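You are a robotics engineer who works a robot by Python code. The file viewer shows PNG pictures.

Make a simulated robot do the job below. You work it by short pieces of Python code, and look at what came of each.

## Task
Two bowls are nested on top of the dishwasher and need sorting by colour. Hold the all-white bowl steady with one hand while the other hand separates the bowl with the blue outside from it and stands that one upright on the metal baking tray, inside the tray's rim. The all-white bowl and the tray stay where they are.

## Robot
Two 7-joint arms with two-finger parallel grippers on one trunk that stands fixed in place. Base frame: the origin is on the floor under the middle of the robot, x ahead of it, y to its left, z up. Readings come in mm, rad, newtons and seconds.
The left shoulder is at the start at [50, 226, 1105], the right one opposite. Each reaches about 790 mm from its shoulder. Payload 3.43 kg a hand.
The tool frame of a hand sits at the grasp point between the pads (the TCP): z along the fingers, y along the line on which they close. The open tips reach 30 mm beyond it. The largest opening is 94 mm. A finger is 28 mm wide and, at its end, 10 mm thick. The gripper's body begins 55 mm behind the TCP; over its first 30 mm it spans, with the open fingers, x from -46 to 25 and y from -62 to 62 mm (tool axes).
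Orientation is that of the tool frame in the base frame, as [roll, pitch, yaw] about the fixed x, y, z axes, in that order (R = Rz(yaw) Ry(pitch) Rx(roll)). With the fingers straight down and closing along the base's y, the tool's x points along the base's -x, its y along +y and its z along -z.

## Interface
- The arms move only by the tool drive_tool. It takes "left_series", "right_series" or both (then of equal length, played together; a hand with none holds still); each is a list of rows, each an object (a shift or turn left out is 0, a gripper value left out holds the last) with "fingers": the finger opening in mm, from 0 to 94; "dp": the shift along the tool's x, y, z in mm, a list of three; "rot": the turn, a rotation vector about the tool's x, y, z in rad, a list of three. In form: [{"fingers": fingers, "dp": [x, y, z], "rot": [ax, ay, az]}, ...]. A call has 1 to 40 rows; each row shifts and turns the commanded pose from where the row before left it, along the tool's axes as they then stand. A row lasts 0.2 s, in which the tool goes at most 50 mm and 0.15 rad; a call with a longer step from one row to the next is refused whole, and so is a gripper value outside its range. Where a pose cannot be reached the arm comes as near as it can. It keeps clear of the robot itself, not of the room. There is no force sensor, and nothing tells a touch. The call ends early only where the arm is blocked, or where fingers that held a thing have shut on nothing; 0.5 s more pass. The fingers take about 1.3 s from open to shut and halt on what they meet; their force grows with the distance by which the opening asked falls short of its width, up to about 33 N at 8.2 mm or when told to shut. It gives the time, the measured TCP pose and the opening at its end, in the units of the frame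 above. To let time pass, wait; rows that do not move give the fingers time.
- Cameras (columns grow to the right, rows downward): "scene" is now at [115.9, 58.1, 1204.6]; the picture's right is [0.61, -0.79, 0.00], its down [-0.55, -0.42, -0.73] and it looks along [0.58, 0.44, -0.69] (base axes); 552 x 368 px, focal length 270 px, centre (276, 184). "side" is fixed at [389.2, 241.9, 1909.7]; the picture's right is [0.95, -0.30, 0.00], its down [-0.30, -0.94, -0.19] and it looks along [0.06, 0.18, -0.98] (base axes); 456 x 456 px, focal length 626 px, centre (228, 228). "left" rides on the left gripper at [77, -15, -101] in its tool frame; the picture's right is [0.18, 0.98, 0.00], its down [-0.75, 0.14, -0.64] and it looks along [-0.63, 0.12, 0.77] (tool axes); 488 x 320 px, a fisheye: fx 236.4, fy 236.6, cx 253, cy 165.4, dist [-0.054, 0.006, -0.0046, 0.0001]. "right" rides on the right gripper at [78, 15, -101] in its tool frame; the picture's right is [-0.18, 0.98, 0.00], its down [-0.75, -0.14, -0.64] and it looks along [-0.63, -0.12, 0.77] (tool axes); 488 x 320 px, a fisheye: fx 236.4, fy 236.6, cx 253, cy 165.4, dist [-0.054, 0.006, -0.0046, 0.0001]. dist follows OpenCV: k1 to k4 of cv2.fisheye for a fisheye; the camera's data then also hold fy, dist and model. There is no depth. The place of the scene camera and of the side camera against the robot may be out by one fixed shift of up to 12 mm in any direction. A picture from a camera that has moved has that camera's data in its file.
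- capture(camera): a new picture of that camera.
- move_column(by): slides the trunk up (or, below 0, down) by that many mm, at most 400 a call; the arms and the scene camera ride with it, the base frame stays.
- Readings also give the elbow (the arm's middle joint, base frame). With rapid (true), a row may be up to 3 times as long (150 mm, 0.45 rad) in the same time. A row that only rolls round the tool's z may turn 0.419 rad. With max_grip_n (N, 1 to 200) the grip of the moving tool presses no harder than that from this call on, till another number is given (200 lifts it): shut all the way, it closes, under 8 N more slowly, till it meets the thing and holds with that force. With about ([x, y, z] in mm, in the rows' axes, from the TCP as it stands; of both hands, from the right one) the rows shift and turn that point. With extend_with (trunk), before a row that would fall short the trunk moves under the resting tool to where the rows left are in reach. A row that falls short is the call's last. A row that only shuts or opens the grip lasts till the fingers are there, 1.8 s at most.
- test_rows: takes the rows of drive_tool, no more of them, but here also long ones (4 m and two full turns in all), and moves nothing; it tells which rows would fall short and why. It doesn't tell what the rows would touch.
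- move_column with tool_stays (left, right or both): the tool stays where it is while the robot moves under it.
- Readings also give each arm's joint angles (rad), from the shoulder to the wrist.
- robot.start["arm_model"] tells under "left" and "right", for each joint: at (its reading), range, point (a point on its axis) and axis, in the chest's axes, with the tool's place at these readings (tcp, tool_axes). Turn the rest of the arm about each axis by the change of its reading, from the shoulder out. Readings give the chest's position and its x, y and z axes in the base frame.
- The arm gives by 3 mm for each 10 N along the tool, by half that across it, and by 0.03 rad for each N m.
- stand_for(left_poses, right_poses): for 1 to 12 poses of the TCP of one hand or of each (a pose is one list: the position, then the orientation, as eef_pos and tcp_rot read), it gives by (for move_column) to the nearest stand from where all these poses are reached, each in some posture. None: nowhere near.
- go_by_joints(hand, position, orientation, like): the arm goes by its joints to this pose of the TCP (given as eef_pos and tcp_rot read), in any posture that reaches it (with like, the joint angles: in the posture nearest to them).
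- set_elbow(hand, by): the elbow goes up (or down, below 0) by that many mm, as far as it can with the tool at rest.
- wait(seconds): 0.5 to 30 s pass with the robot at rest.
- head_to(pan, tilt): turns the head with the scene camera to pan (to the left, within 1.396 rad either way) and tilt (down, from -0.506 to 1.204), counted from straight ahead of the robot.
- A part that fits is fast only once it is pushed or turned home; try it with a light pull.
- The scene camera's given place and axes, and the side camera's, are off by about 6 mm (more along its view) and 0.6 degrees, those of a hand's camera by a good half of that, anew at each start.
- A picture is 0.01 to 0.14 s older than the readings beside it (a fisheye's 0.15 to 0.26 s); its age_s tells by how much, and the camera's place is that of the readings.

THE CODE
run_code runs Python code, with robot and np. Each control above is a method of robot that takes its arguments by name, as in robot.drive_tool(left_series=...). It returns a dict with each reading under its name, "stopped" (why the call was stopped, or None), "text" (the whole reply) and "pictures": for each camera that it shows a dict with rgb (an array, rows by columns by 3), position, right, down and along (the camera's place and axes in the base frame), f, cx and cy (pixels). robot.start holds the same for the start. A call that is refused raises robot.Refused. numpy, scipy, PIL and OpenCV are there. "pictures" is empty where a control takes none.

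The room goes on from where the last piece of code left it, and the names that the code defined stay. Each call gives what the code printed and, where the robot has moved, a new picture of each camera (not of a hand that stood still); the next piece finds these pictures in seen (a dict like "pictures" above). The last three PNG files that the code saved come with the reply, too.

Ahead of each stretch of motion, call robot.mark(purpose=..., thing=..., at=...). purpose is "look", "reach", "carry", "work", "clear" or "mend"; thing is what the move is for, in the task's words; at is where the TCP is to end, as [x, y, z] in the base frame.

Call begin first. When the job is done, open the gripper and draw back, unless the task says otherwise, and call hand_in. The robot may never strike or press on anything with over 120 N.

Request:
begin()

```text
The code runs in /workdir/runs/start0.
time_s: 0.0
left_eef_pos: [360.3, 386.6, 1203.3]
left_tcp_rot: [-3.141, 0.003, -3.14]
left_finger_gap: 93.8
left_joint angles: [-0.086, 2.276, 0.442, 1.571, 2.299, -1.819, 0.29]
left_elbow: [83.3, 454.1, 1303.3]
right_eef_pos: [284.6, 8.5, 1167.3]
right_tcp_rot: [3.139, 0.0, -3.141]
right_finger_gap: 93.7
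right_joint angles: [2.171, 0.227, -1.325, 1.74, -0.911, 1.799, -1.475]
right_elbow: [295.4, -277.1, 1275.0]
trunk travel left (down, up): [-133.0, 134.0]
chest position: [-0.8, 0.5, 1105.4]
chest axes: [[1.0, 0.0004, 0.0], [-0.0004, 1.0, 0.0], [0.0, 0.0, 1.0]]
head pan, tilt: [0.653, 0.757]
at 0 s; pictures: scene, right, left, side
```

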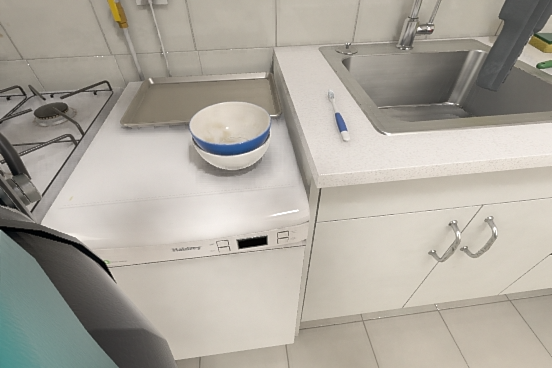

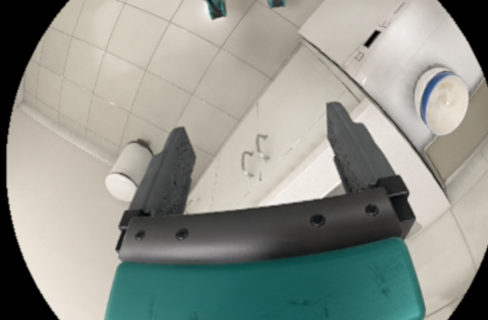

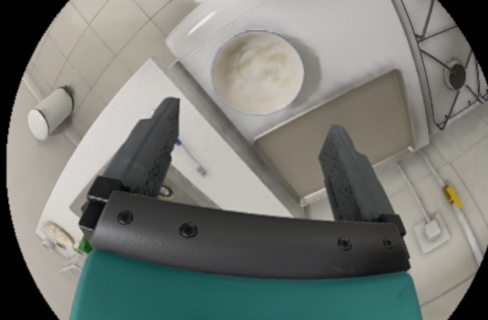

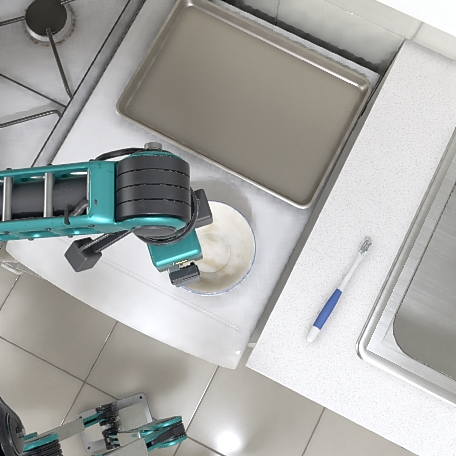

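```python
import json, os
from PIL import Image
S=robot.start
for k,v in S.items():
    if k!='pictures': print(k, v)
for c,p in S['pictures'].items():
    print(c,{k:v for k,v in p.items() if k!='rgb'})
def save(p,name,box=None,s=3):
    im=Image.fromarray(np.asarray(p['rgb']).astype(np.uint8))
    if box: im=im.crop(box)
    im=im.resize((im.width*s,im.height*s),Image.BICUBIC); im.save(name)
save(S['pictures']['scene'],'a.png',(100,50,320,200),5)
save(S['pictures']['side'],'b.png',None,2)
save(S['pictures']['left'],'c.png',(180,0,440,220),4)
```

```text
stopped None
text time_s: 0.0
left_eef_pos: [360.3, 386.6, 1203.3]
left_tcp_rot: [-3.141, 0.003, -3.14]
left_finger_gap: 93.8
left_joint angles: [-0.086, 2.276, 0.442, 1.571, 2.299, -1.819, 0.29]
left_elbow: [83.3, 454.1, 1303.3]
right_eef_pos: [284.6, 8.5, 1167.3]
right_tcp_rot: [3.139, 0.0, -3.141]
right_finger_gap: 93.7
right_joint angles: [2.171, 0.227, -1.325, 1.74, -0.911, 1.799, -1.475]
right_elbow: [295.4, -277.1, 1275.0]
trunk travel left (down, up): [-133.0, 134.0]
chest position: [-0.8, 0.5, 1105.4]
chest axes: [[1.0, 0.0004, 0.0], [-0.0004, 1.0, 0.0], [0.0, 0.0, 1.0]]
head pan, tilt: [0.653, 0.757]
time_s 0.0
left_eef_pos [360.3, 386.6, 1203.3]
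left_tcp_rot [-3.141, 0.003, -3.14]
left_finger_gap 93.8
left_joint angles [-0.086, 2.276, 0.442, 1.571, 2.299, -1.819, 0.29]
left_elbow [83.3, 454.1, 1303.3]
right_eef_pos [284.6, 8.5, 1167.3]
right_tcp_rot [3.139, 0.0, -3.141]
right_finger_gap 93.7
right_joint angles [2.171, 0.227, -1.325, 1.74, -0.911, 1.799, -1.475]
right_elbow [295.4, -277.1, 1275.0]
trunk travel left (down, up) [-133.0, 134.0]
chest position [-0.8, 0.5, 1105.4]
chest axes [[1.0, 0.0004, 0.0], [-0.0004, 1.0, 0.0], [0.0, 0.0, 1.0]]
head pan, tilt [0.653, 0.757]
arm_model {'left': {'at': [-0.08604, 2.27521, 0.4407, 1.57027, 2.29877, -1.81898, 0.29042], 'range': [[-1.15192, 2.96706], [-0.40143, 2.56563], [-2.56563, 2.56563], [0.03491, 2.51327], [-2.86234, 2.86234], [-2.00713, 2.00713], [-3.00197, 3.00197]], 'point': [[50.0, 161.2, 0.0], [50.0, 225.6, 0.0], [55.1, 295.1, 58.8], [85.5, 451.6, 200.9], [174.0, 440.9, 237.0], [359.7, 385.7, 286.3], [359.8, 385.7, 231.3]], 'axis': [[0.0, -1.0, 0.0], [0.9963, 0.0, -0.0859], [-0.0556, -0.762, -0.6452], [0.3658, 0.5857, -0.7232], [-0.929, 0.2759, -0.2465], [-0.2846, -0.9587, -0.0004], [-0.0009, -0.0001, 1.0]], 'slides': [False, False, False, False, False, False, False], 'tcp': [359.9, 385.7, 96.3], 'tool_axes': [[-1.0, -0.0018, -0.0009], [-0.0018, 1.0, 0.0001], [0.0009, 0.0001, -1.0]]}, 'right': {'at': [2.17119, 0.22759, -1.32488, 1.73992, -0.91159, 1.79909, -1.47428], 'range': [[-1.15192, 2.96706], [-0.40143, 2.56563], [-2.56563, 2.56563], [0.03491, 2.51327], [-2.86234, 2.86234], [-2.00713, 2.00713], [-3.00197, 3.00197]], 'point': [[50.0, -161.2, 0.0], [50.0, -225.6, 0.0], [123.3, -246.2, 50.2], [295.1, -275.3, 173.7], [302.3, -185.3, 207.0], [283.8, 8.5, 252.5], [283.8, 8.5, 197.5]], 'axis': [[0.0, -1.0, 0.0], [0.565, 0.0, -0.8251], [0.8038, -0.2257, 0.5504],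 [-0.5933, -0.2371, 0.7692], [-0.0929, 0.9694, 0.2272], [-0.9955, -0.0951, -0.0009], [0.0008, 0.001, -1.0]], 'slides': [False, False, False, False, False, False, False], 'tcp': [283.9, 8.7, 62.5], 'tool_axes': [[-1.0, 0.0012, -0.0008], [0.0012, 1.0, 0.001], [0.0008, 0.001, -1.0]]}}
scene {'position': array([ 115.9,   58.1, 1204.6]), 'right': array([ 0.6076, -0.7942,  0.    ]), 'down': array([-0.5456, -0.4174, -0.7267]), 'along': array([ 0.5772,  0.4416, -0.6869]), 'f': 270.4, 'cx': 276.0, 'cy': 184.0, 'age_s': 0.043}
right {'position': array([ 206.2,   22.9, 1269.6]), 'right': array([0.1852, 0.9827, 0.0022]), 'down': array([ 0.7534, -0.1434,  0.6418]), 'along': array([ 0.631 , -0.1171, -0.7669]), 'f': 236.4, 'cx': 253.0, 'cy': 165.4, 'fy': 236.6, 'dist': array([-0.054 ,  0.006 , -0.0046,  0.0001]), 'model': 'fisheye', 'age_s': 0.187}
left {'position': array([ 281.3,  371.8, 1303.2]), 'right': array([-1.865e-01,  9.825e-01, -7.000e-04]), 'down': array([0.7526, 0.1433, 0.6427]), 'along': array([ 0.6316,  0.1193, -0.7661]), 'f': 236.4, 'cx': 253.0, 'cy': 165.4, 'fy': 236.6, 'dist': array([-0.054 ,  0.006 , -0.0046,  0.0001]), 'model': 'fisheye', 'age_s': 0.162}
side {'position': array([ 389.2,  241.9, 1909.7]), 'right': array([ 0.9529, -0.3033,  0.    ]), 'down': array([-0.298 , -0.9362, -0.1861]), 'along': array([ 0.0564,  0.1773, -0.9825]), 'f': 626.4, 'cx': 228.0, 'cy': 228.0, 'age_s': 0.078}
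at 0 s; pictures: a.png, b.png, c.png
```

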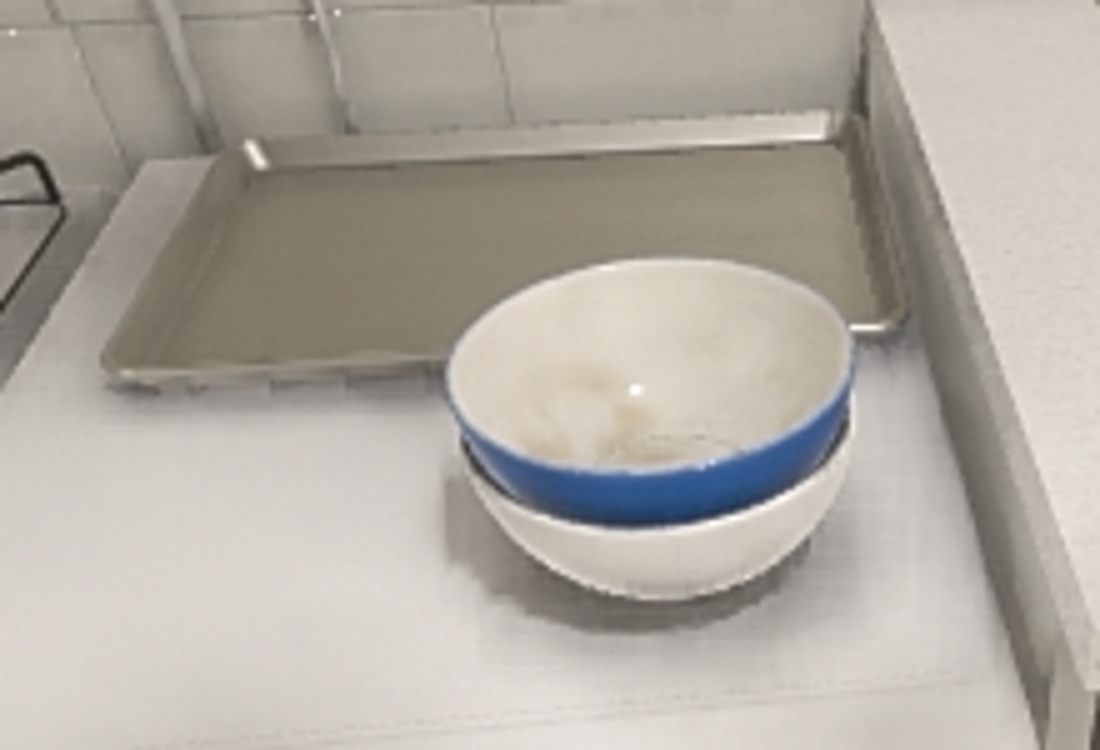

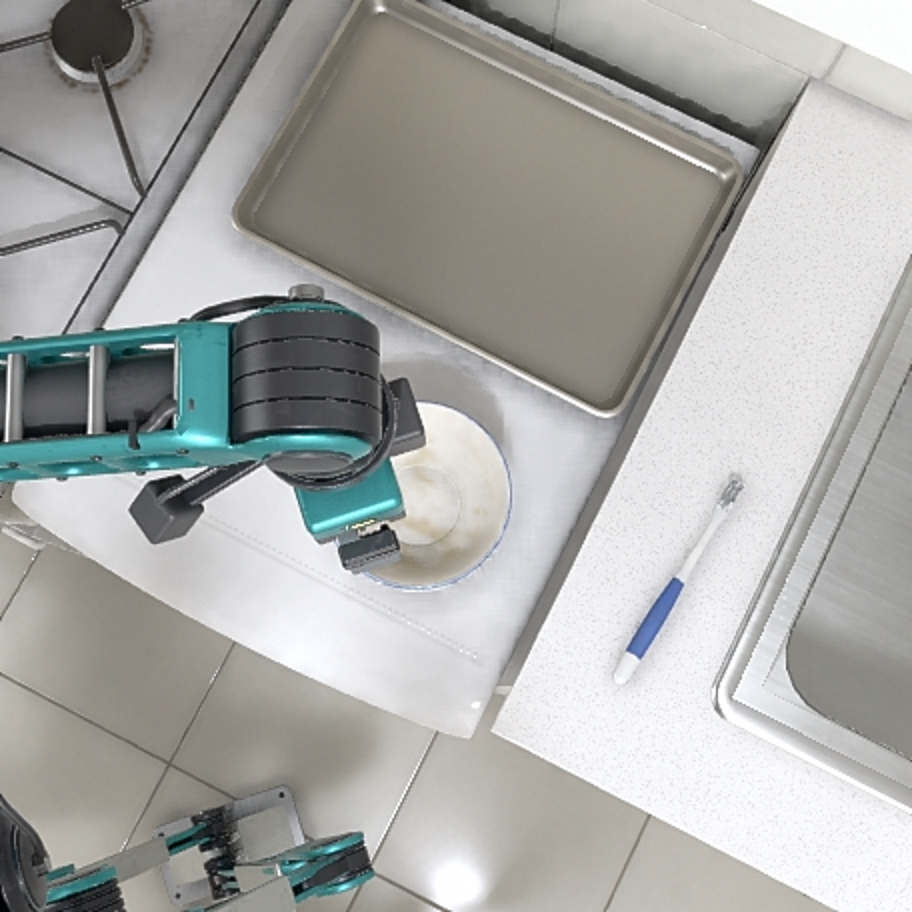

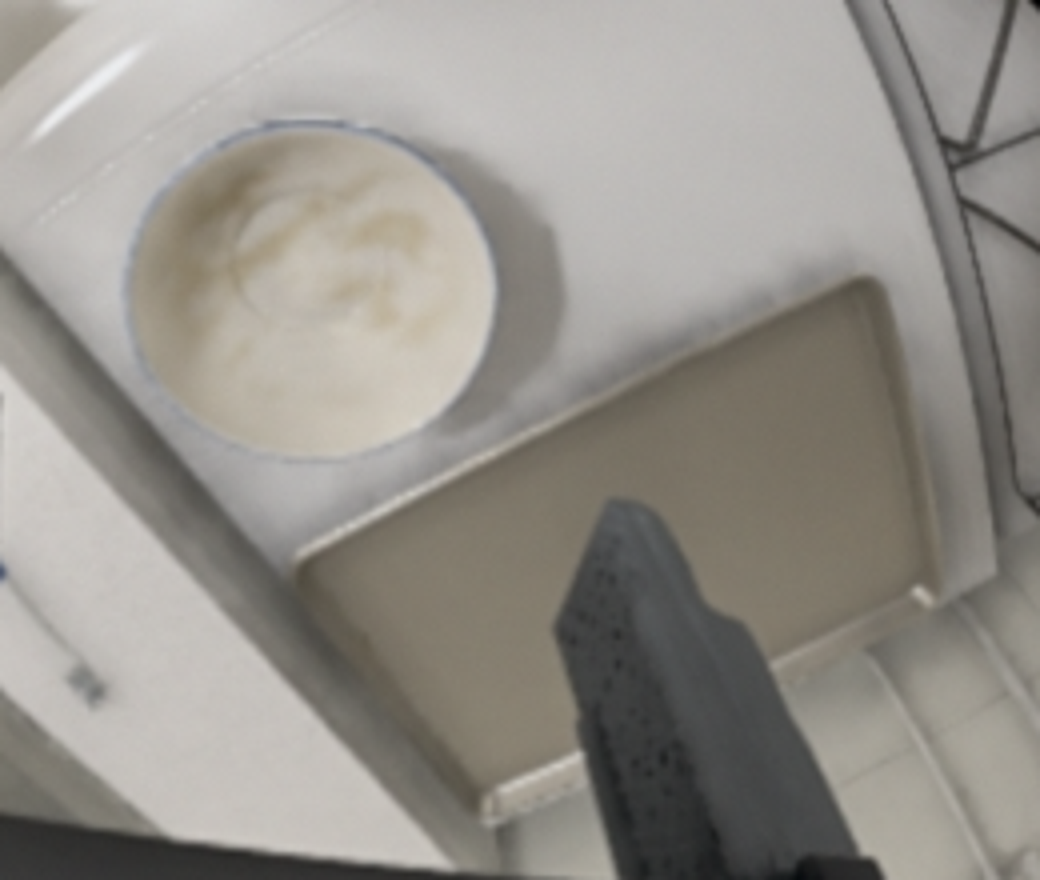

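```python
import cv2
from scipy.optimize import least_squares
from scipy.spatial.transform import Rotation as Rot
from PIL import ImageDraw
np.set_printoptions(precision=3,suppress=True,linewidth=150)
def camR(p):
    R=np.array([p['right'],p['down'],p['along']],float)
    u,s,vt=np.linalg.svd(R); return u@vt
def proj(p,X):
    X=np.atleast_2d(np.array(X,float)); c=(X-np.array(p['position']))@camR(p).T
    if p.get('model')=='fisheye':
        r=np.hypot(c[:,0],c[:,1]); th=np.arctan2(r,c[:,2]); k=p['dist']
        td=th*(1+k[0]*th**2+k[1]*th**4+k[2]*th**6+k[3]*th**8)
        return np.c_[p['cx']+p['f']*td*c[:,0]/r,p['cy']+p['fy']*td*c[:,1]/r]
    return np.c_[p['cx']+p['f']*c[:,0]/c[:,2],p['cy']+p['f']*c[:,1]/c[:,2]]
def ray(p,uv):
    x=(uv[0]-p['cx'])/p['f']; y=(uv[1]-p['cy'])/p.get('fy',p['f'])
    if p.get('model')=='fisheye':
        td=np.hypot(x,y); th=td; k=p['dist']
        for i in range(30): th=td/(1+k[0]*th**2+k[1]*th**4+k[2]*th**6+k[3]*th**8)
        d=np.array([np.sin(th)*x/td,np.sin(th)*y/td,np.cos(th)])
    else: d=np.array([x,y,1.]); d/=np.linalg.norm(d)
    return np.array(p['position'],float),camR(p).T@d
def onz(p,uv,z):
    o,d=ray(p,uv); return o+d*(z-o[2])/d[2]
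def tri(obs):
    A=np.zeros((3,3));b=np.zeros(3)
    for p,uv in obs:
        o,d=ray(p,uv);M=np.eye(3)-np.outer(d,d);A+=M;b+=M@o
    X=np.linalg.solve(A,b)
    return X,[np.round(proj(p,X)[0]-uv,1) for p,uv in obs]
P0=S['pictures']
sc,sd,lf,rt=P0['scene'],P0['side'],P0['left'],P0['right']
A=lambda x,y:(100+x/5-.5,50+y/5-.5)
B=lambda x,y:(x/2-.5,y/2-.5)
C=lambda x,y:(180+x/4-.5,y/4-.5)
print('tray FL',tri([(sc,A(103,372)),(sd,B(233,222)),(lf,C(878,277))]))
print('tray FR',tri([(sc,A(902,328)),(sd,B(613,416)),(lf,C(293,560))]))
print('tray BR',tri([(sc,A(860,112)),(sd,B(742,170)),(lf,C(485,825))]))
print('counter corner',tri([(sc,(319,175)),(sd,B(493,731)),(lf,(151,57))]))
save(rt,'a.png',(340,0,488,200),5)
save(sc,'b.png',(180,90,290,180),10)
save(sd,'c.png',(160,190,270,310),8)
```

```text
tray FL (array([324.682, 684.818, 877.52 ]), [array([-5.4,  0.2]), array([-0.6,  0.5]), array([-3.5,  3.3])])
tray FR (array([584.884, 420.914, 866.265]), [array([-5.2,  3.1]), array([-0.5,  1.9]), array([-3.3,  5.8])])
tray BR (array([766.944, 593.271, 877.729]), [array([-5. ,  1.9]), array([2.1, 1.1]), array([-3.3,  2.9])])
counter corner (array([403.685, 204.868, 916.597]), [array([-6.2,  3.3]), array([-1.8,  1.9]), array([-3.4,  6.5])])
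at 0 s; pictures: a.png, b.png, c.png
```

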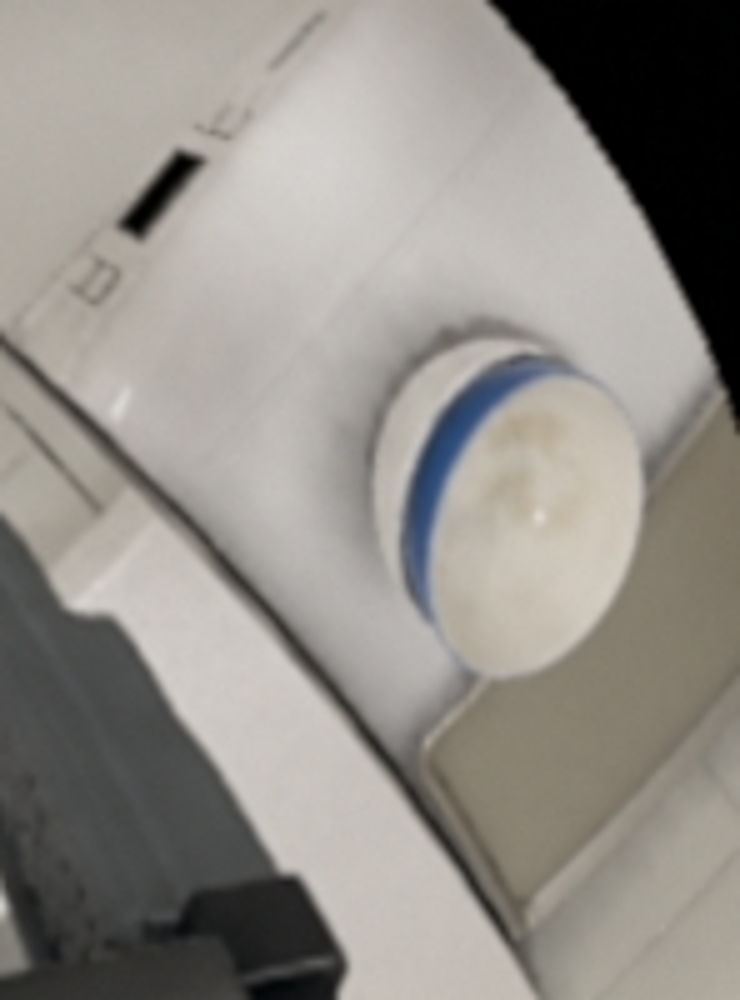

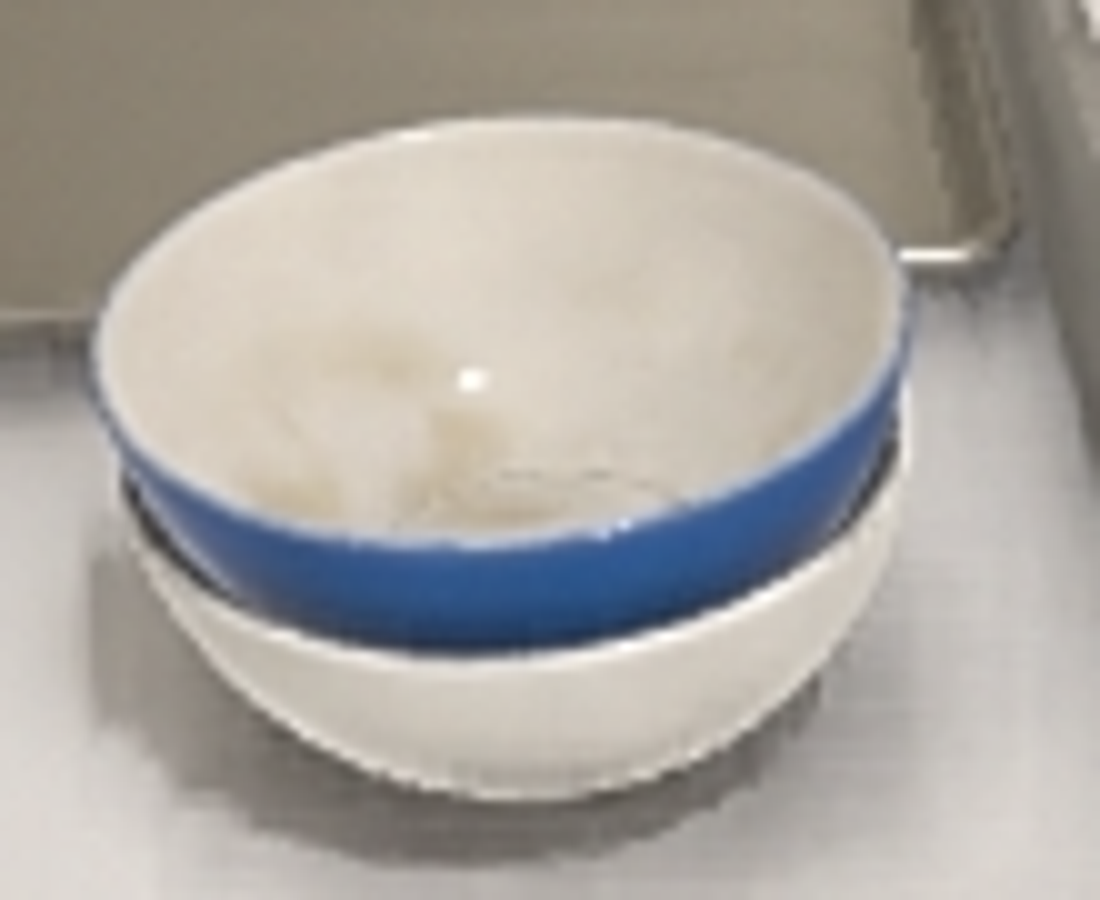

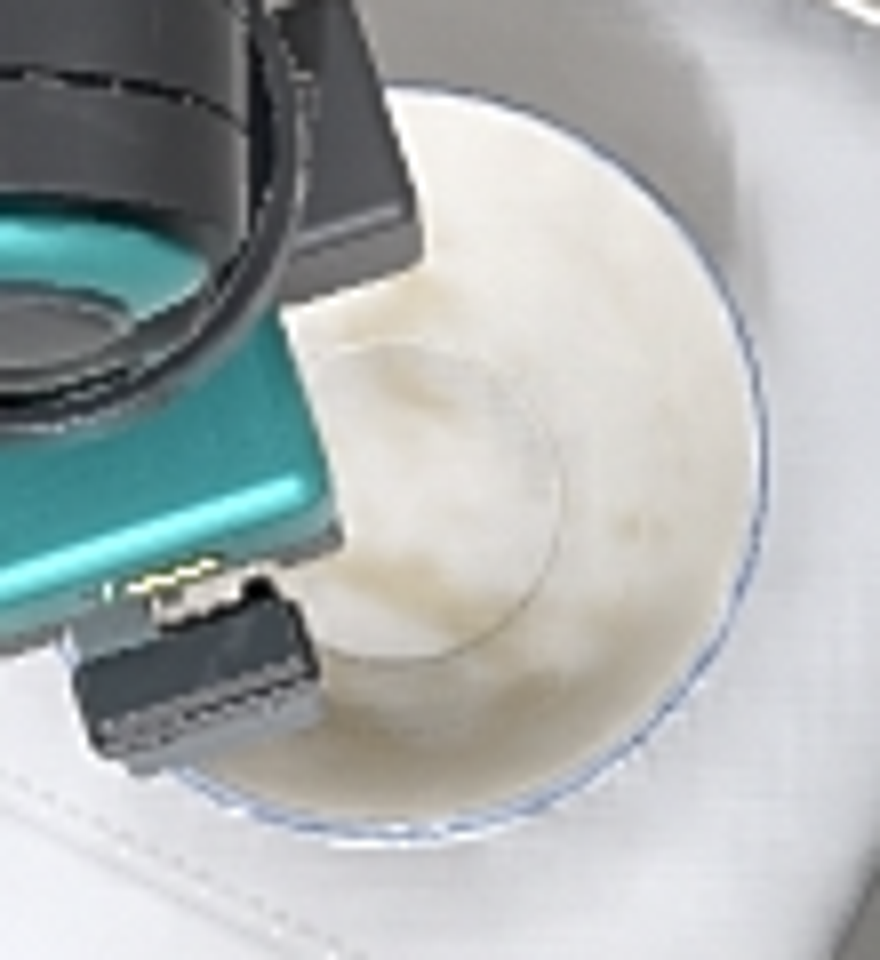

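```python
Ra=lambda x,y:(340+x/5-.5,y/5-.5)
Sb=lambda x,y:(180+x/10-.5,90+y/10-.5)
Dc=lambda x,y:(160+x/8-.5,190+y/8-.5)
def adj(p,v):
    q=dict(p); q['position']=np.array(p['position'],float)+v[:3]
    R=Rot.from_rotvec(v[3:6]).as_matrix()
    M=camR(p)
    for i,k in enumerate(('right','down','along')): q[k]=R@M[i]
    return q
blue={'scene':[Sb(*a) for a in [(91,360),(120,293),(200,215),(300,160),(420,124),(540,114),(660,121),(780,158),(870,222),(910,300),(893,370),(830,432),(740,485),(620,530),(480,547),(350,542),(230,512),(140,457)]],
'side':[Dc(*a) for a in [(400,85),(500,101),(600,152),(690,236),(750,345),(769,460),(750,580),(690,697),(600,780),(500,827),(400,839),(300,828),(200,788)]],
'left':[C(*a) for a in [(125,295),(140,220),(200,155),(300,120),(380,133),(450,185),(490,250),(497,310),(470,385),(410,440),(320,463),(240,448),(165,395)]],
'right':[Ra(*a) for a in [(560,372),(610,392),(640,450),(643,520),(620,595),(570,655),(510,680),(460,660),(432,610),(430,540),(455,460),(505,400)]]}
white={'scene':[Sb(*a) for a in [(116,480),(150,550),(230,612),(330,652),(470,668),(600,652),(720,615),(820,558),(890,490),(910,440)]],
'right':[Ra(*a) for a in [(520,352),(470,380),(430,435),(405,510),(404,570)]]}
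pts={'FL':{'scene':A(103,372),'side':B(233,222),'left':C(878,277)},
'FR':{'scene':A(902,328),'side':B(613,416),'left':C(293,560),'right':Ra(420,755)},
'BR':{'scene':A(860,112),'side':B(742,170),'left':C(485,825),'right':Ra(525,935)},
'CC':{'scene':(319,175),'side':B(493,731),'left':(151,57)}}
cams=['scene','side','left','right']
def circ_res(p,uvs,c,r):
    out=[]
    t=np.linspace(0,2*np.pi,721)
    U=proj(p,np.c_[c[0]+r*np.cos(t),c[1]+r*np.sin(t),c[2]+0*t])
    for uv in uvs:
        d=np.linalg.norm(U[:-1]-uv,axis=1);i=d.argmin()
        tt=U[i+1]-U[i];tt/=np.linalg.norm(tt);e=uv-U[i]
        out.append(tt[0]*e[1]-tt[1]*e[0])
    return out
def res(x):
    cs={c:adj(P0[c],x[6*i:6*i+6]) for i,c in enumerate(cams)}
    r=[]
    for i,c in enumerate(cams):
        sp,sr=(7,.007) if i<2 else (2.2,.004)
        r+=list(x[6*i:6*i+3]/sp)+list(x[6*i+3:6*i+6]/sr)
    b=x[24:28];w=x[28:30]
    for c in blue: r+=list(np.array(circ_res(cs[c],blue[c],b[:3],b[3]))/.6)
    for c in white: r+=list(np.array(circ_res(cs[c],white[c],[b[0],b[1],w[0]],w[1]))/.6)
    for j,k in enumerate(pts):
        X=x[30+3*j:33+3*j]
        for c,uv in pts[k].items(): r+=list((proj(cs[c],X)[0]-uv)/1.0)
    return np.array(r)
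x0=np.r_[np.zeros(24),420,400,940,78,920,78,324,684,877,584,420,866,766,593,877,403,204,916]
sol=least_squares(res,x0,x_scale=np.r_[[1,1,1,.002,.002,.002]*4,np.ones(18)])
x=sol.x
print(x[:24].reshape(4,6));print(x[24:30]);print(x[30:].reshape(-1,3));print(sol.cost, len(sol.fun))
print(np.sqrt(np.diag(np.linalg.inv(sol.jac.T@sol.jac)))[24:])
cs={c:adj(P0[c],x[6*i:6*i+6]) for i,c in enumerate(cams)}
```

```text
[[-9.187  4.52  -5.686  0.003  0.012  0.01 ]
 [-5.679  0.634 -0.91   0.     0.005 -0.006]
 [ 2.504 -0.464 -1.309 -0.004 -0.002  0.001]
 [-1.036 -0.046  1.961  0.002 -0.001  0.001]]
[396.761 397.921 942.515  73.973 919.14   73.674]
[[317.133 692.013 867.12 ]
 [576.827 423.741 861.978]
 [757.425 596.299 871.341]
 [396.407 207.29  912.967]]
26.614386557765478 123
[2.26  2.484 3.506 0.614 3.735 0.918 2.655 5.42  5.614 3.886 3.173 5.104 5.523 4.676 5.515 2.694 2.23  4.396]
at 0 s; pictures: none, as the robot has not moved
```

```python
print('dots end',tri([(cs['scene'],A(975,680)),(cs['side'],B(478,657)),(cs['left'],C(38,222)),(cs['right'],Ra(205,465))]))
print('top BL',tri([(cs['scene'],A(145,160)),(cs['left'],C(995,575))]))
bc=x[24:26].copy(); zb=x[26]; zw=x[28]
# inner bottom circle of blue
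ib={'side':[Dc(*a) for a in [(400,341),(480,365),(545,430),(563,500),(540,580),(480,640),(400,661),(330,650)]],
'left':[C(*a) for a in [(232,255),(250,212),(290,190),(245,300),(275,322)]],
'scene':[Sb(*a) for a in [(510,474),(590,474),(670,492),(440,492)]]}
s2=least_squares(lambda v:np.concatenate([circ_res(cs[c],ib[c],v[:3],v[3]) for c in ib]),[397,398,880,32]);print('inner bottom',s2.x,s2.fun)
# silhouette of the white bowl: for each height the largest radius inside all silhouette rays
sil={'scene':[Sb(*a) for a in [(150,590),(200,660),(260,715),(330,760),(420,792),(520,803),(620,788),(700,752),(780,692),(840,620),(885,545)]],
'right':[Ra(*a) for a in [(500,338),(450,347),(410,378),(380,430),(371,490),(382,550)]]}
for c in sil:
    print(c,[(z,round(min(np.linalg.norm(onz(cs[c],uv,z)[:2]-bc) for uv in sil[c]),1)) for z in range(850,915,5)])
for k,uv in {'FL':B(246,222),'FR':B(606,402),'BR':B(722,182),'BL':B(375,14)}.items(): print(k,onz(cs['side'],uv,853))
save(rt,'a.png',(90,80,430,260),3)
save(lf,'b.png',(80,80,420,260),3)
save(sc,'c.png',(450,0,552,110),8)
```

```text
dots end (array([406.161, 263.025, 848.732]), [array([-2.6,  0.5]), array([1.7, 1.8]), array([-0.4,  0.8]), array([ 0.3, -0. ])])
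top BL (array([471.609, 922.274, 855.708]), [array([ 0.8, -0. ]), array([ 0.6, -0.4])])
inner bottom [395.659 397.871 886.111  34.15 ] [-0.034 -0.221  0.144  0.205 -0.266 -0.572 -0.946 -0.64   0.595  0.872  0.607  0.593  0.033 -0.164 -0.425  0.196  0.152]
scene [(850, np.float64(29.2)), (855, np.float64(34.8)), (860, np.float64(40.6)), (865, np.float64(45.4)), (870, np.float64(50.5)), (875, np.float64(54.4)), (880, np.float64(58.3)), (885, np.float64(61.5)), (890, np.float64(64.1)), (895, np.float64(67.3)), (900, np.float64(69.4)), (905, np.float64(71.5)), (910, np.float64(74.2))]
right [(850, np.float64(37.4)), (855, np.float64(41.7)), (860, np.float64(45.9)), (865, np.float64(50.1)), (870, np.float64(54.3)), (875, np.float64(58.6)), (880, np.float64(62.6)), (885, np.float64(65.7)), (890, np.float64(67.6)), (895, np.float64(69.6)), (900, np.float64(71.7)), (905, np.float64(74.0)), (910, np.float64(76.6))]
FL [327.144 693.674 853.   ]
FR [577.32  439.302 853.   ]
BR [742.31  597.665 853.   ]
BL [496.223 850.551 853.   ]
at 0 s; pictures: a.png, b.png, c.png
```

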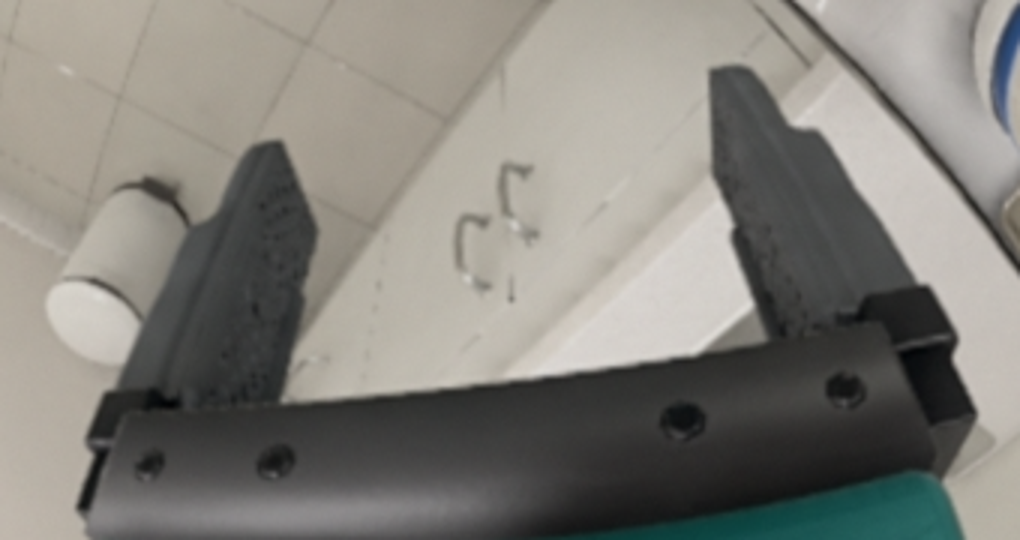

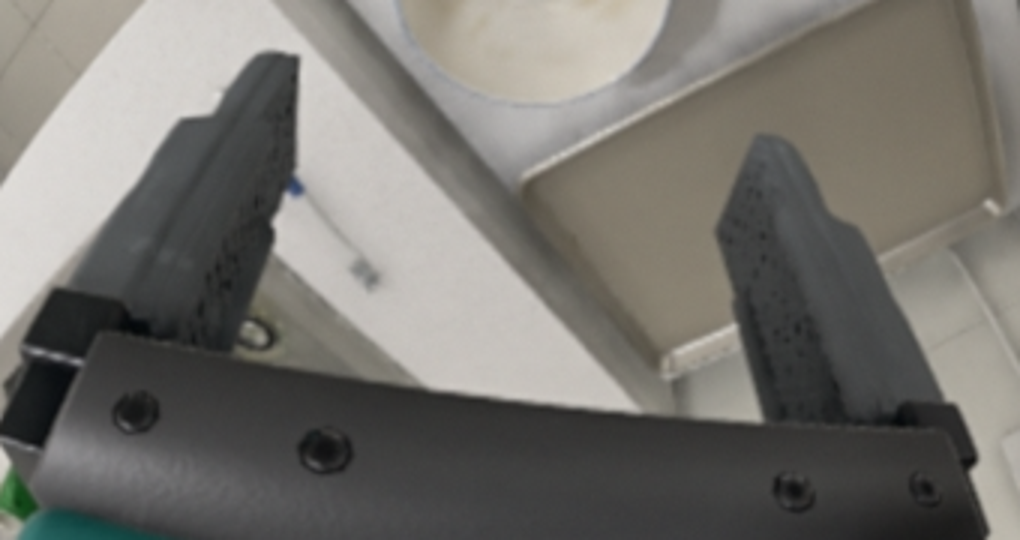

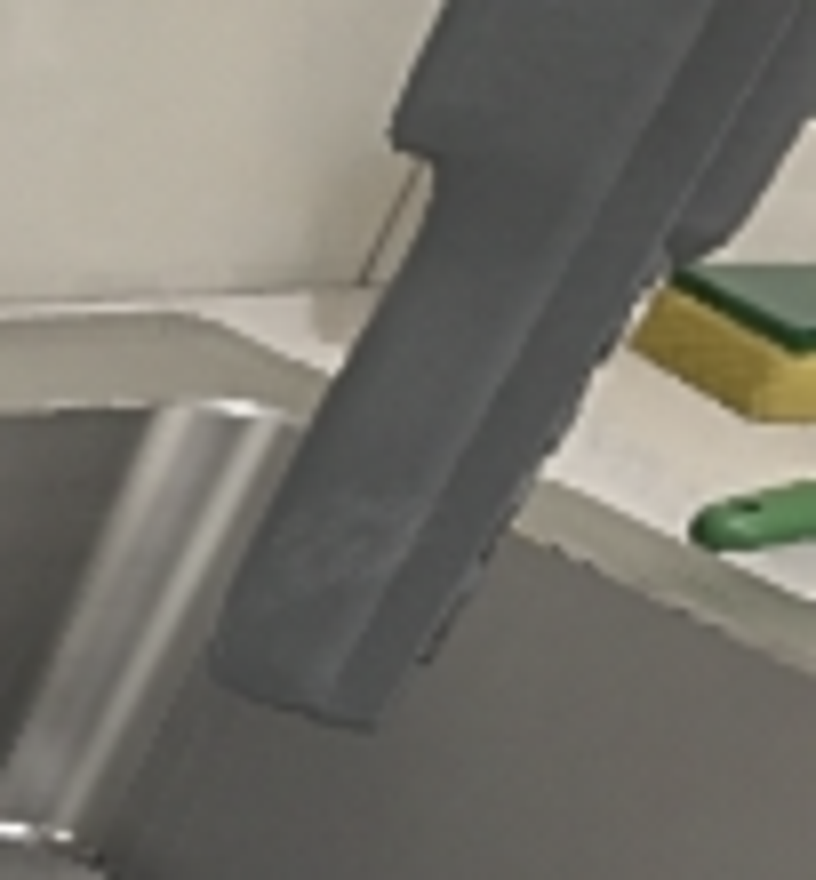

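```python
def RT(r): return Rot.from_euler('xyz',r).as_matrix()
def pose(st,h): return np.array(st[h+'_eef_pos'],float),RT(st[h+'_tcp_rot'])
for h,p,off,uvs in (('right',rt,(90,80),[(-47,(280,140)),(-47,(318,230)),(47,(709,70)),(47,(714,170))]),('left',lf,(80,80),[(-47,(298,56)),(-47,(296,160)),(47,(757,134)),(47,(716,232))])):
    P,R=pose(S,h)
    for y,uv in uvs:
        o,d=ray(p,(off[0]+uv[0]/3-.5,off[1]+uv[1]/3-.5)); o=R.T@(o-P); d=R.T@d
        print(h,o+d*(y-o[1])/d[1], o+d*(30-o[2])/d[2])
AM=S['arm_model']; chest=np.array(S['chest position'])
def fk(h,q):
    m=AM[h];R=np.eye(3);t=np.zeros(3);pts=[]
    for i in range(7):
        a=np.array(m['axis'][i]);a/=np.linalg.norm(a);p=np.array(m['point'][i])
        pts.append(R@p+t+chest)
        Ri=Rot.from_rotvec(a*(q[i]-m['at'][i])).as_matrix()
        t=t+R@(p-Ri@p);R=R@Ri
    return R@np.array(m['tcp'])+t+chest,R@np.array(m['tool_axes']).T,np.array(pts)
def ik(h,P,R,q0):
    lo,hi=np.array(AM[h]['range']).T
    def f(q):
        p,r,_=fk(h,q); return np.r_[p-P,200*Rot.from_matrix(R.T@r).as_rotvec(),1.0*(q-q0)]
    s=least_squares(f,np.clip(q0,lo+.02,hi-.02),bounds=(lo+.01,hi-.01));return s.x,np.linalg.norm(s.fun[:6])
D=np.radians
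def az(a): return np.array([np.cos(D(a)),np.sin(D(a)),0])
Z=np.array([0,0,1.])
def Rright(a,pitch):
    z=az(a)*np.cos(D(pitch))-Z*np.sin(D(pitch)); y=az(a+90); return np.c_[np.cross(y,z),y,z]
def Rleft(a,tilt):
    z=-Z*np.cos(D(tilt))-az(a)*np.sin(D(tilt)); xx=az(a+90); return np.c_[xx,np.cross(z,xx),z]
def rows(P,R,poses,f=None):
    out=[]
    for i,(p,r) in enumerate(poses):
        row={'dp':[float(v) for v in R.T@(p-P)],'rot':[float(v) for v in Rot.from_matrix(R.T@r).as_rotvec()]}
        if f is not None: row['fingers']=float(f[i] if hasattr(f,'__len__') else f)
        out.append(row);P,R=p,r
    return out
def ease(t,a=.25):
    v=1/(1-a)
    return v*t*t/(2*a) if t<a else (1-v*(1-t)**2/(2*a) if t>1-a else v*(t-a/2))
def bez(cp,s):
    cp=[np.array(c,float) for c in cp]
    while len(cp)>1: cp=[a*(1-s)+b*s for a,b in zip(cp,cp[1:])]
    return cp[0]
def path(cp,R0,R1,n,r0=0,r1=1):
    w=Rot.from_matrix(R0.T@R1).as_rotvec();o=[]
    for i in range(1,n+1):
        s=ease(i/n);o.append((bez(cp,s),R0@Rot.from_rotvec(w*np.clip((s-r0)/(r1-r0),0,1)).as_matrix()))
    return o
BC=np.r_[bc,0]
for aR,pR in ((55,30),(55,40),(62,35)):
    Rr=Rright(aR,pR); corner=BC-az(aR)*55+Z*905; Pr=corner-Rr@np.array([-12,0,30])
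    q=np.array(S['right_joint angles']);P,R=pose(S,'right')
    for p,r in path([P,Pr],R,Rr,12): q,e=ik('right',p,r,q)
    print(aR,pR,Pr,q,round(e,2),'cam',Pr+Rr@[78,15,-101],'elbow',fk('right',q)[2][3],'wrist',fk('right',q)[2][5])
TC=np.array([535,645,0.])
for aL,aP in ((145,180),(160,180),(160,160),(150,195)):
    Rl=Rleft(aL,15);Pl=BC+az(aL)*72+Z*zb-Rl[:,2]*11
    q=np.array(S['left_joint angles']);P,R=pose(S,'left')
    for p,r in path([P,Pl],R,Rl,12): q,e=ik('left',p,r,q)
    print(aL,Pl,q,round(e,2),'cam',Pl+Rl@[77,-15,-101],'elbow',fk('left',q)[2][3],'wrist',fk('left',q)[2][5])
    Rp=Rleft(aP,15);Pp=TC+az(aP)*72+Z*(zb-22)-Rp[:,2]*11
    for p,r in path([Pl,Pp],Rl,Rp,12): q,e=ik('left',p,r,q)
    print('  place',aP,Pp,q,round(e,2),'elbow',fk('left',q)[2][3])
```

```text
right [ 10.201 -47.     33.094] [ 11.76  -45.589  30.   ]
right [-17.035 -47.     34.057] [-14.195 -45.163  30.   ]
right [15.119 47.    22.981] [11.573 48.81  30.   ]
right [-7.682 47.    20.716] [-14.181  49.438  30.   ]
left [ 20.695 -47.     21.19 ] [ 16.481 -49.343  30.   ]
left [ -3.604 -47.     21.631] [ -9.263 -49.218  30.   ]
left [19.067 47.    24.277] [16.322 49.84  30.   ]
left [-7.51  47.    24.296] [-11.463  49.83   30.   ]
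55 30 [346.871 326.67  909.608] [ 1.399 -0.391 -1.781  1.446 -2.744  0.917 -1.781] 0.0 cam [262.044 231.677 892.558] elbow [ 317.879  -91.156 1054.545] wrist [ 252.534  191.891 1004.665]
55 40 [347.608 327.724 915.091] [ 1.259 -0.391 -1.571  1.4   -2.569  1.052 -2.16 ] 6.46 cam [262.186 231.879 920.261] elbow [ 309.242  -90.743 1021.483] wrist [ 266.635  200.579 1035.286]
62 35 [356.172 321.583 912.377] [ 1.638 -0.391 -1.9    1.423 -2.462  0.675 -1.796] 0.0 cam [283.082 216.073 906.415] elbow [ 322.682  -91.743 1117.203] wrist [ 283.145  184.184 1021.413]
145 [335.45  440.851 953.14 ] [ 0.452  1.995 -0.633  2.04   1.976 -1.042  1.117] 0.0 cam [ 281.74   384.46  1054.581] elbow [  13.814  507.818 1215.314] wrist [ 295.12   469.08  1136.652]
  place 180 [460.153 645.    931.14 ] [ 0.949  1.172 -0.443  0.919  1.158 -1.602  1.129] 0.0 elbow [ 161.937  502.785 1046.801]
160 [326.428 423.52  953.14 ] [ 0.435  2.061 -0.629  2.162  1.897 -0.957  1.495] 0.0 cam [ 289.143  355.149 1054.581] elbow [   7.928  499.655 1232.532] wrist [ 280.164  440.368 1136.65 ]
  place 180 [460.153 645.    931.14 ] [-0.866  2.     0.344  0.919  2.281 -1.089  1.052] 0.0 elbow [ 162.351  499.55  1176.947]
160 [326.428 423.52  953.14 ] [ 0.435  2.061 -0.629  2.162  1.897 -0.957  1.495] 0.0 cam [ 289.143  355.149 1054.581] elbow [   7.928  499.655 1232.532] wrist [ 280.164  440.368 1136.65 ]
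  place 160 [464.667 670.599 931.14 ] [ 1.288  1.046 -0.582  0.465  1.064 -1.618  0.526] 0.01 elbow [ 209.152  483.53  1076.356]
150 [331.942 435.344 953.14 ] [ 0.453  2.02  -0.64   2.082  1.953 -1.01   1.237] 0.0 cam [ 283.351  374.486 1054.581] elbow [  10.67   505.023 1221.226] wrist [ 289.304  459.957 1136.651]
  place 195 [462.703 625.628 931.14 ] [-0.751  2.002  0.266  1.086  2.141 -1.021  1.475] 0.0 elbow [ 153.247  499.883 1188.552]
at 0 s; pictures: none, as the robot has not moved
```

```python
for aR,pR in ((58,30),(62,35),(66,38),(70,42)):
    Rr=Rright(aR,pR); corner=BC-az(aR)*55+Z*908; Pr=corner-Rr@np.array([-12,0,30])
    P,R=pose(S,'right')
    pre=Pr-az(aR)*35+Z*20
    ps=path([P,pre-az(aR)*40+Z*80,pre],R,Rr,16,0,.9)+path([pre,Pr+az(aR)*8],Rr,Rr,4)
    try: print(aR,pR,robot.test_rows(right_series=rows(P,R,ps))['text'])
    except Exception as e: print(e)
for aL,aP in ((145,180),(150,190),(135,185)):
    Rl=Rleft(aL,15);Pl=BC+az(aL)*72+Z*zb-Rl[:,2]*11
    Rp=Rleft(aP,15);Pp=TC+az(aP)*72+Z*(zb-22)-Rp[:,2]*11
    P,R=pose(S,'left')
    ps=path([P,Pl-Rl[:,2]*120,Pl],R,Rl,16,0,.8)+path([Pl,Pl+Z*120,Pp+Z*140,Pp],Rl,Rp,20)
    try: print(aL,aP,robot.test_rows(left_series=rows(P,R,ps))['text'])
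    except Exception as e: print(e)
```

```text
58 30 every row is in reach
62 35 every row is in reach
66 38 every row is in reach
70 42 every row is in reach
145 180 every row is in reach
150 190 every row is in reach
135 185 every row is in reach
at 0 s; pictures: scene, side
```

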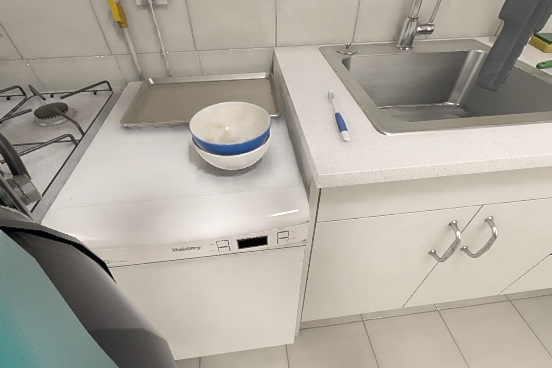

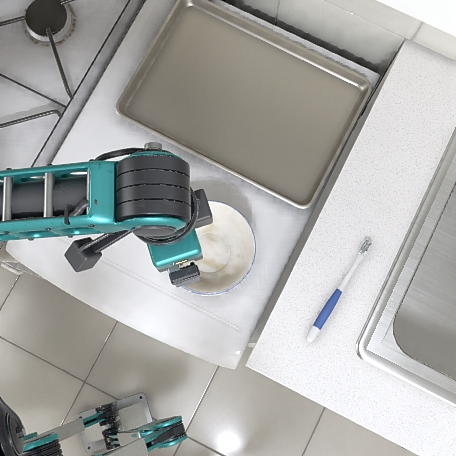

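```python
aR,pR=62,33
Rr=Rright(aR,pR); corner=BC-az(aR)*55+Z*907; Pr=corner-Rr@np.array([-13,0,30])
aL=145
Rl=Rleft(aL,14);Pl=BC+az(aL)*72+Z*zb-Rl[:,2]*11
P,R=pose(S,'right'); preR=Pr-Rr[:,2]*18-az(aR)*12
rr=rows(P,R,path([P,preR-az(aR)*110+Z*50,preR],R,Rr,16,0,.92))
P,R=pose(S,'left'); preL=Pl-Rl[:,2]*55
lr=rows(P,R,path([P,preL-Rl[:,2]*80,preL],R,Rl,16,0,.92),np.linspace(90,40,16))
robot.mark(purpose='reach',thing='all-white bowl',at=[float(v) for v in Pr])
st=robot.drive_tool(left_series=lr,right_series=rr)
print(st['text']);print(preR,preL)
```

```text
time_s: 3.7
left_eef_pos: [322.1, 448.0, 1004.6]
left_tcp_rot: [-2.901, -0.003, -2.181]
left_finger_gap: 39.8
left_joint angles: [0.71, 1.962, -0.653, 2.014, 1.981, -1.311, 1.136]
left_elbow: [-7.5, 508.8, 1195.7]
right_eef_pos: [344.4, 299.5, 923.7]
right_tcp_rot: [3.137, 0.993, -2.063]
right_finger_gap: 93.7
right_joint angles: [1.703, -0.33, -1.92, 1.587, -2.573, 0.716, -1.627]
right_elbow: [330.5, -110.8, 1135.2]
left joints allow a turn about the tool's z of: [4.189, -2.443]
right joints allow a turn about the tool's z of: [5.585, -1.571]
trunk travel left (down, up): [-133.0, 134.0]
chest position: [-0.7, 0.5, 1105.9]
chest axes: [[1.0, 0.0, 0.0001], [0.0, 1.0, 0.0], [-0.0001, 0.0, 1.0]]
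head pan, tilt: [0.653, 0.757]
[343.083 296.968 922.24 ] [ 324.703  448.376 1006.554]
at 4 s; pictures: scene, right, left, side
```

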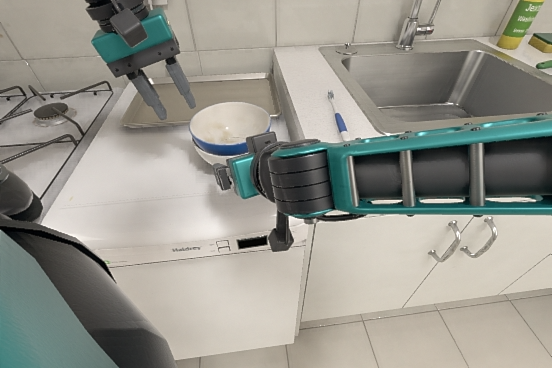

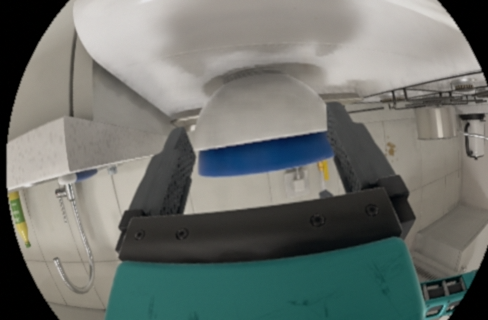

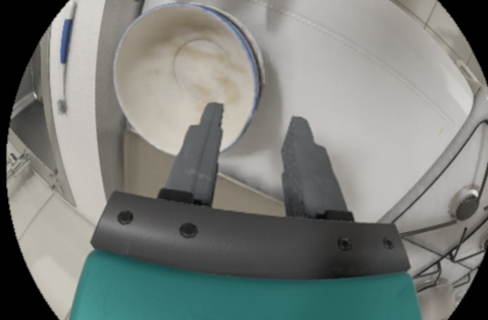

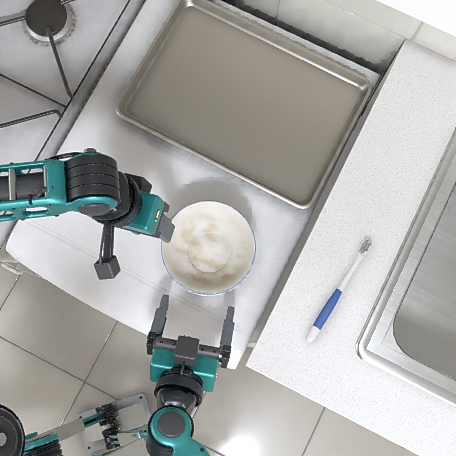

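```python
P1=dict(seen); st1=robot.capture(camera='right'); print(st1['text'])
for c,p in P1.items(): print(c,p['position'],p['along'])
save(P1['right'],'a.png',(160,50,370,200),6)
save(P1['left'],'b.png',(100,0,330,170),5)
save(P1['side'],'c.png',(130,190,270,350),7)
```

```text
taken
scene [ 115.8   58.1 1205.2] [ 0.578  0.441 -0.687]
right [272.3 192.9 913.6] [0.57  0.814 0.109]
left [ 269.2  390.7 1106.2] [ 0.415  0.477 -0.774]
side [ 389.2  241.9 1909.7] [ 0.056  0.177 -0.983]
at 4 s; pictures: a.png, b.png, c.png
```

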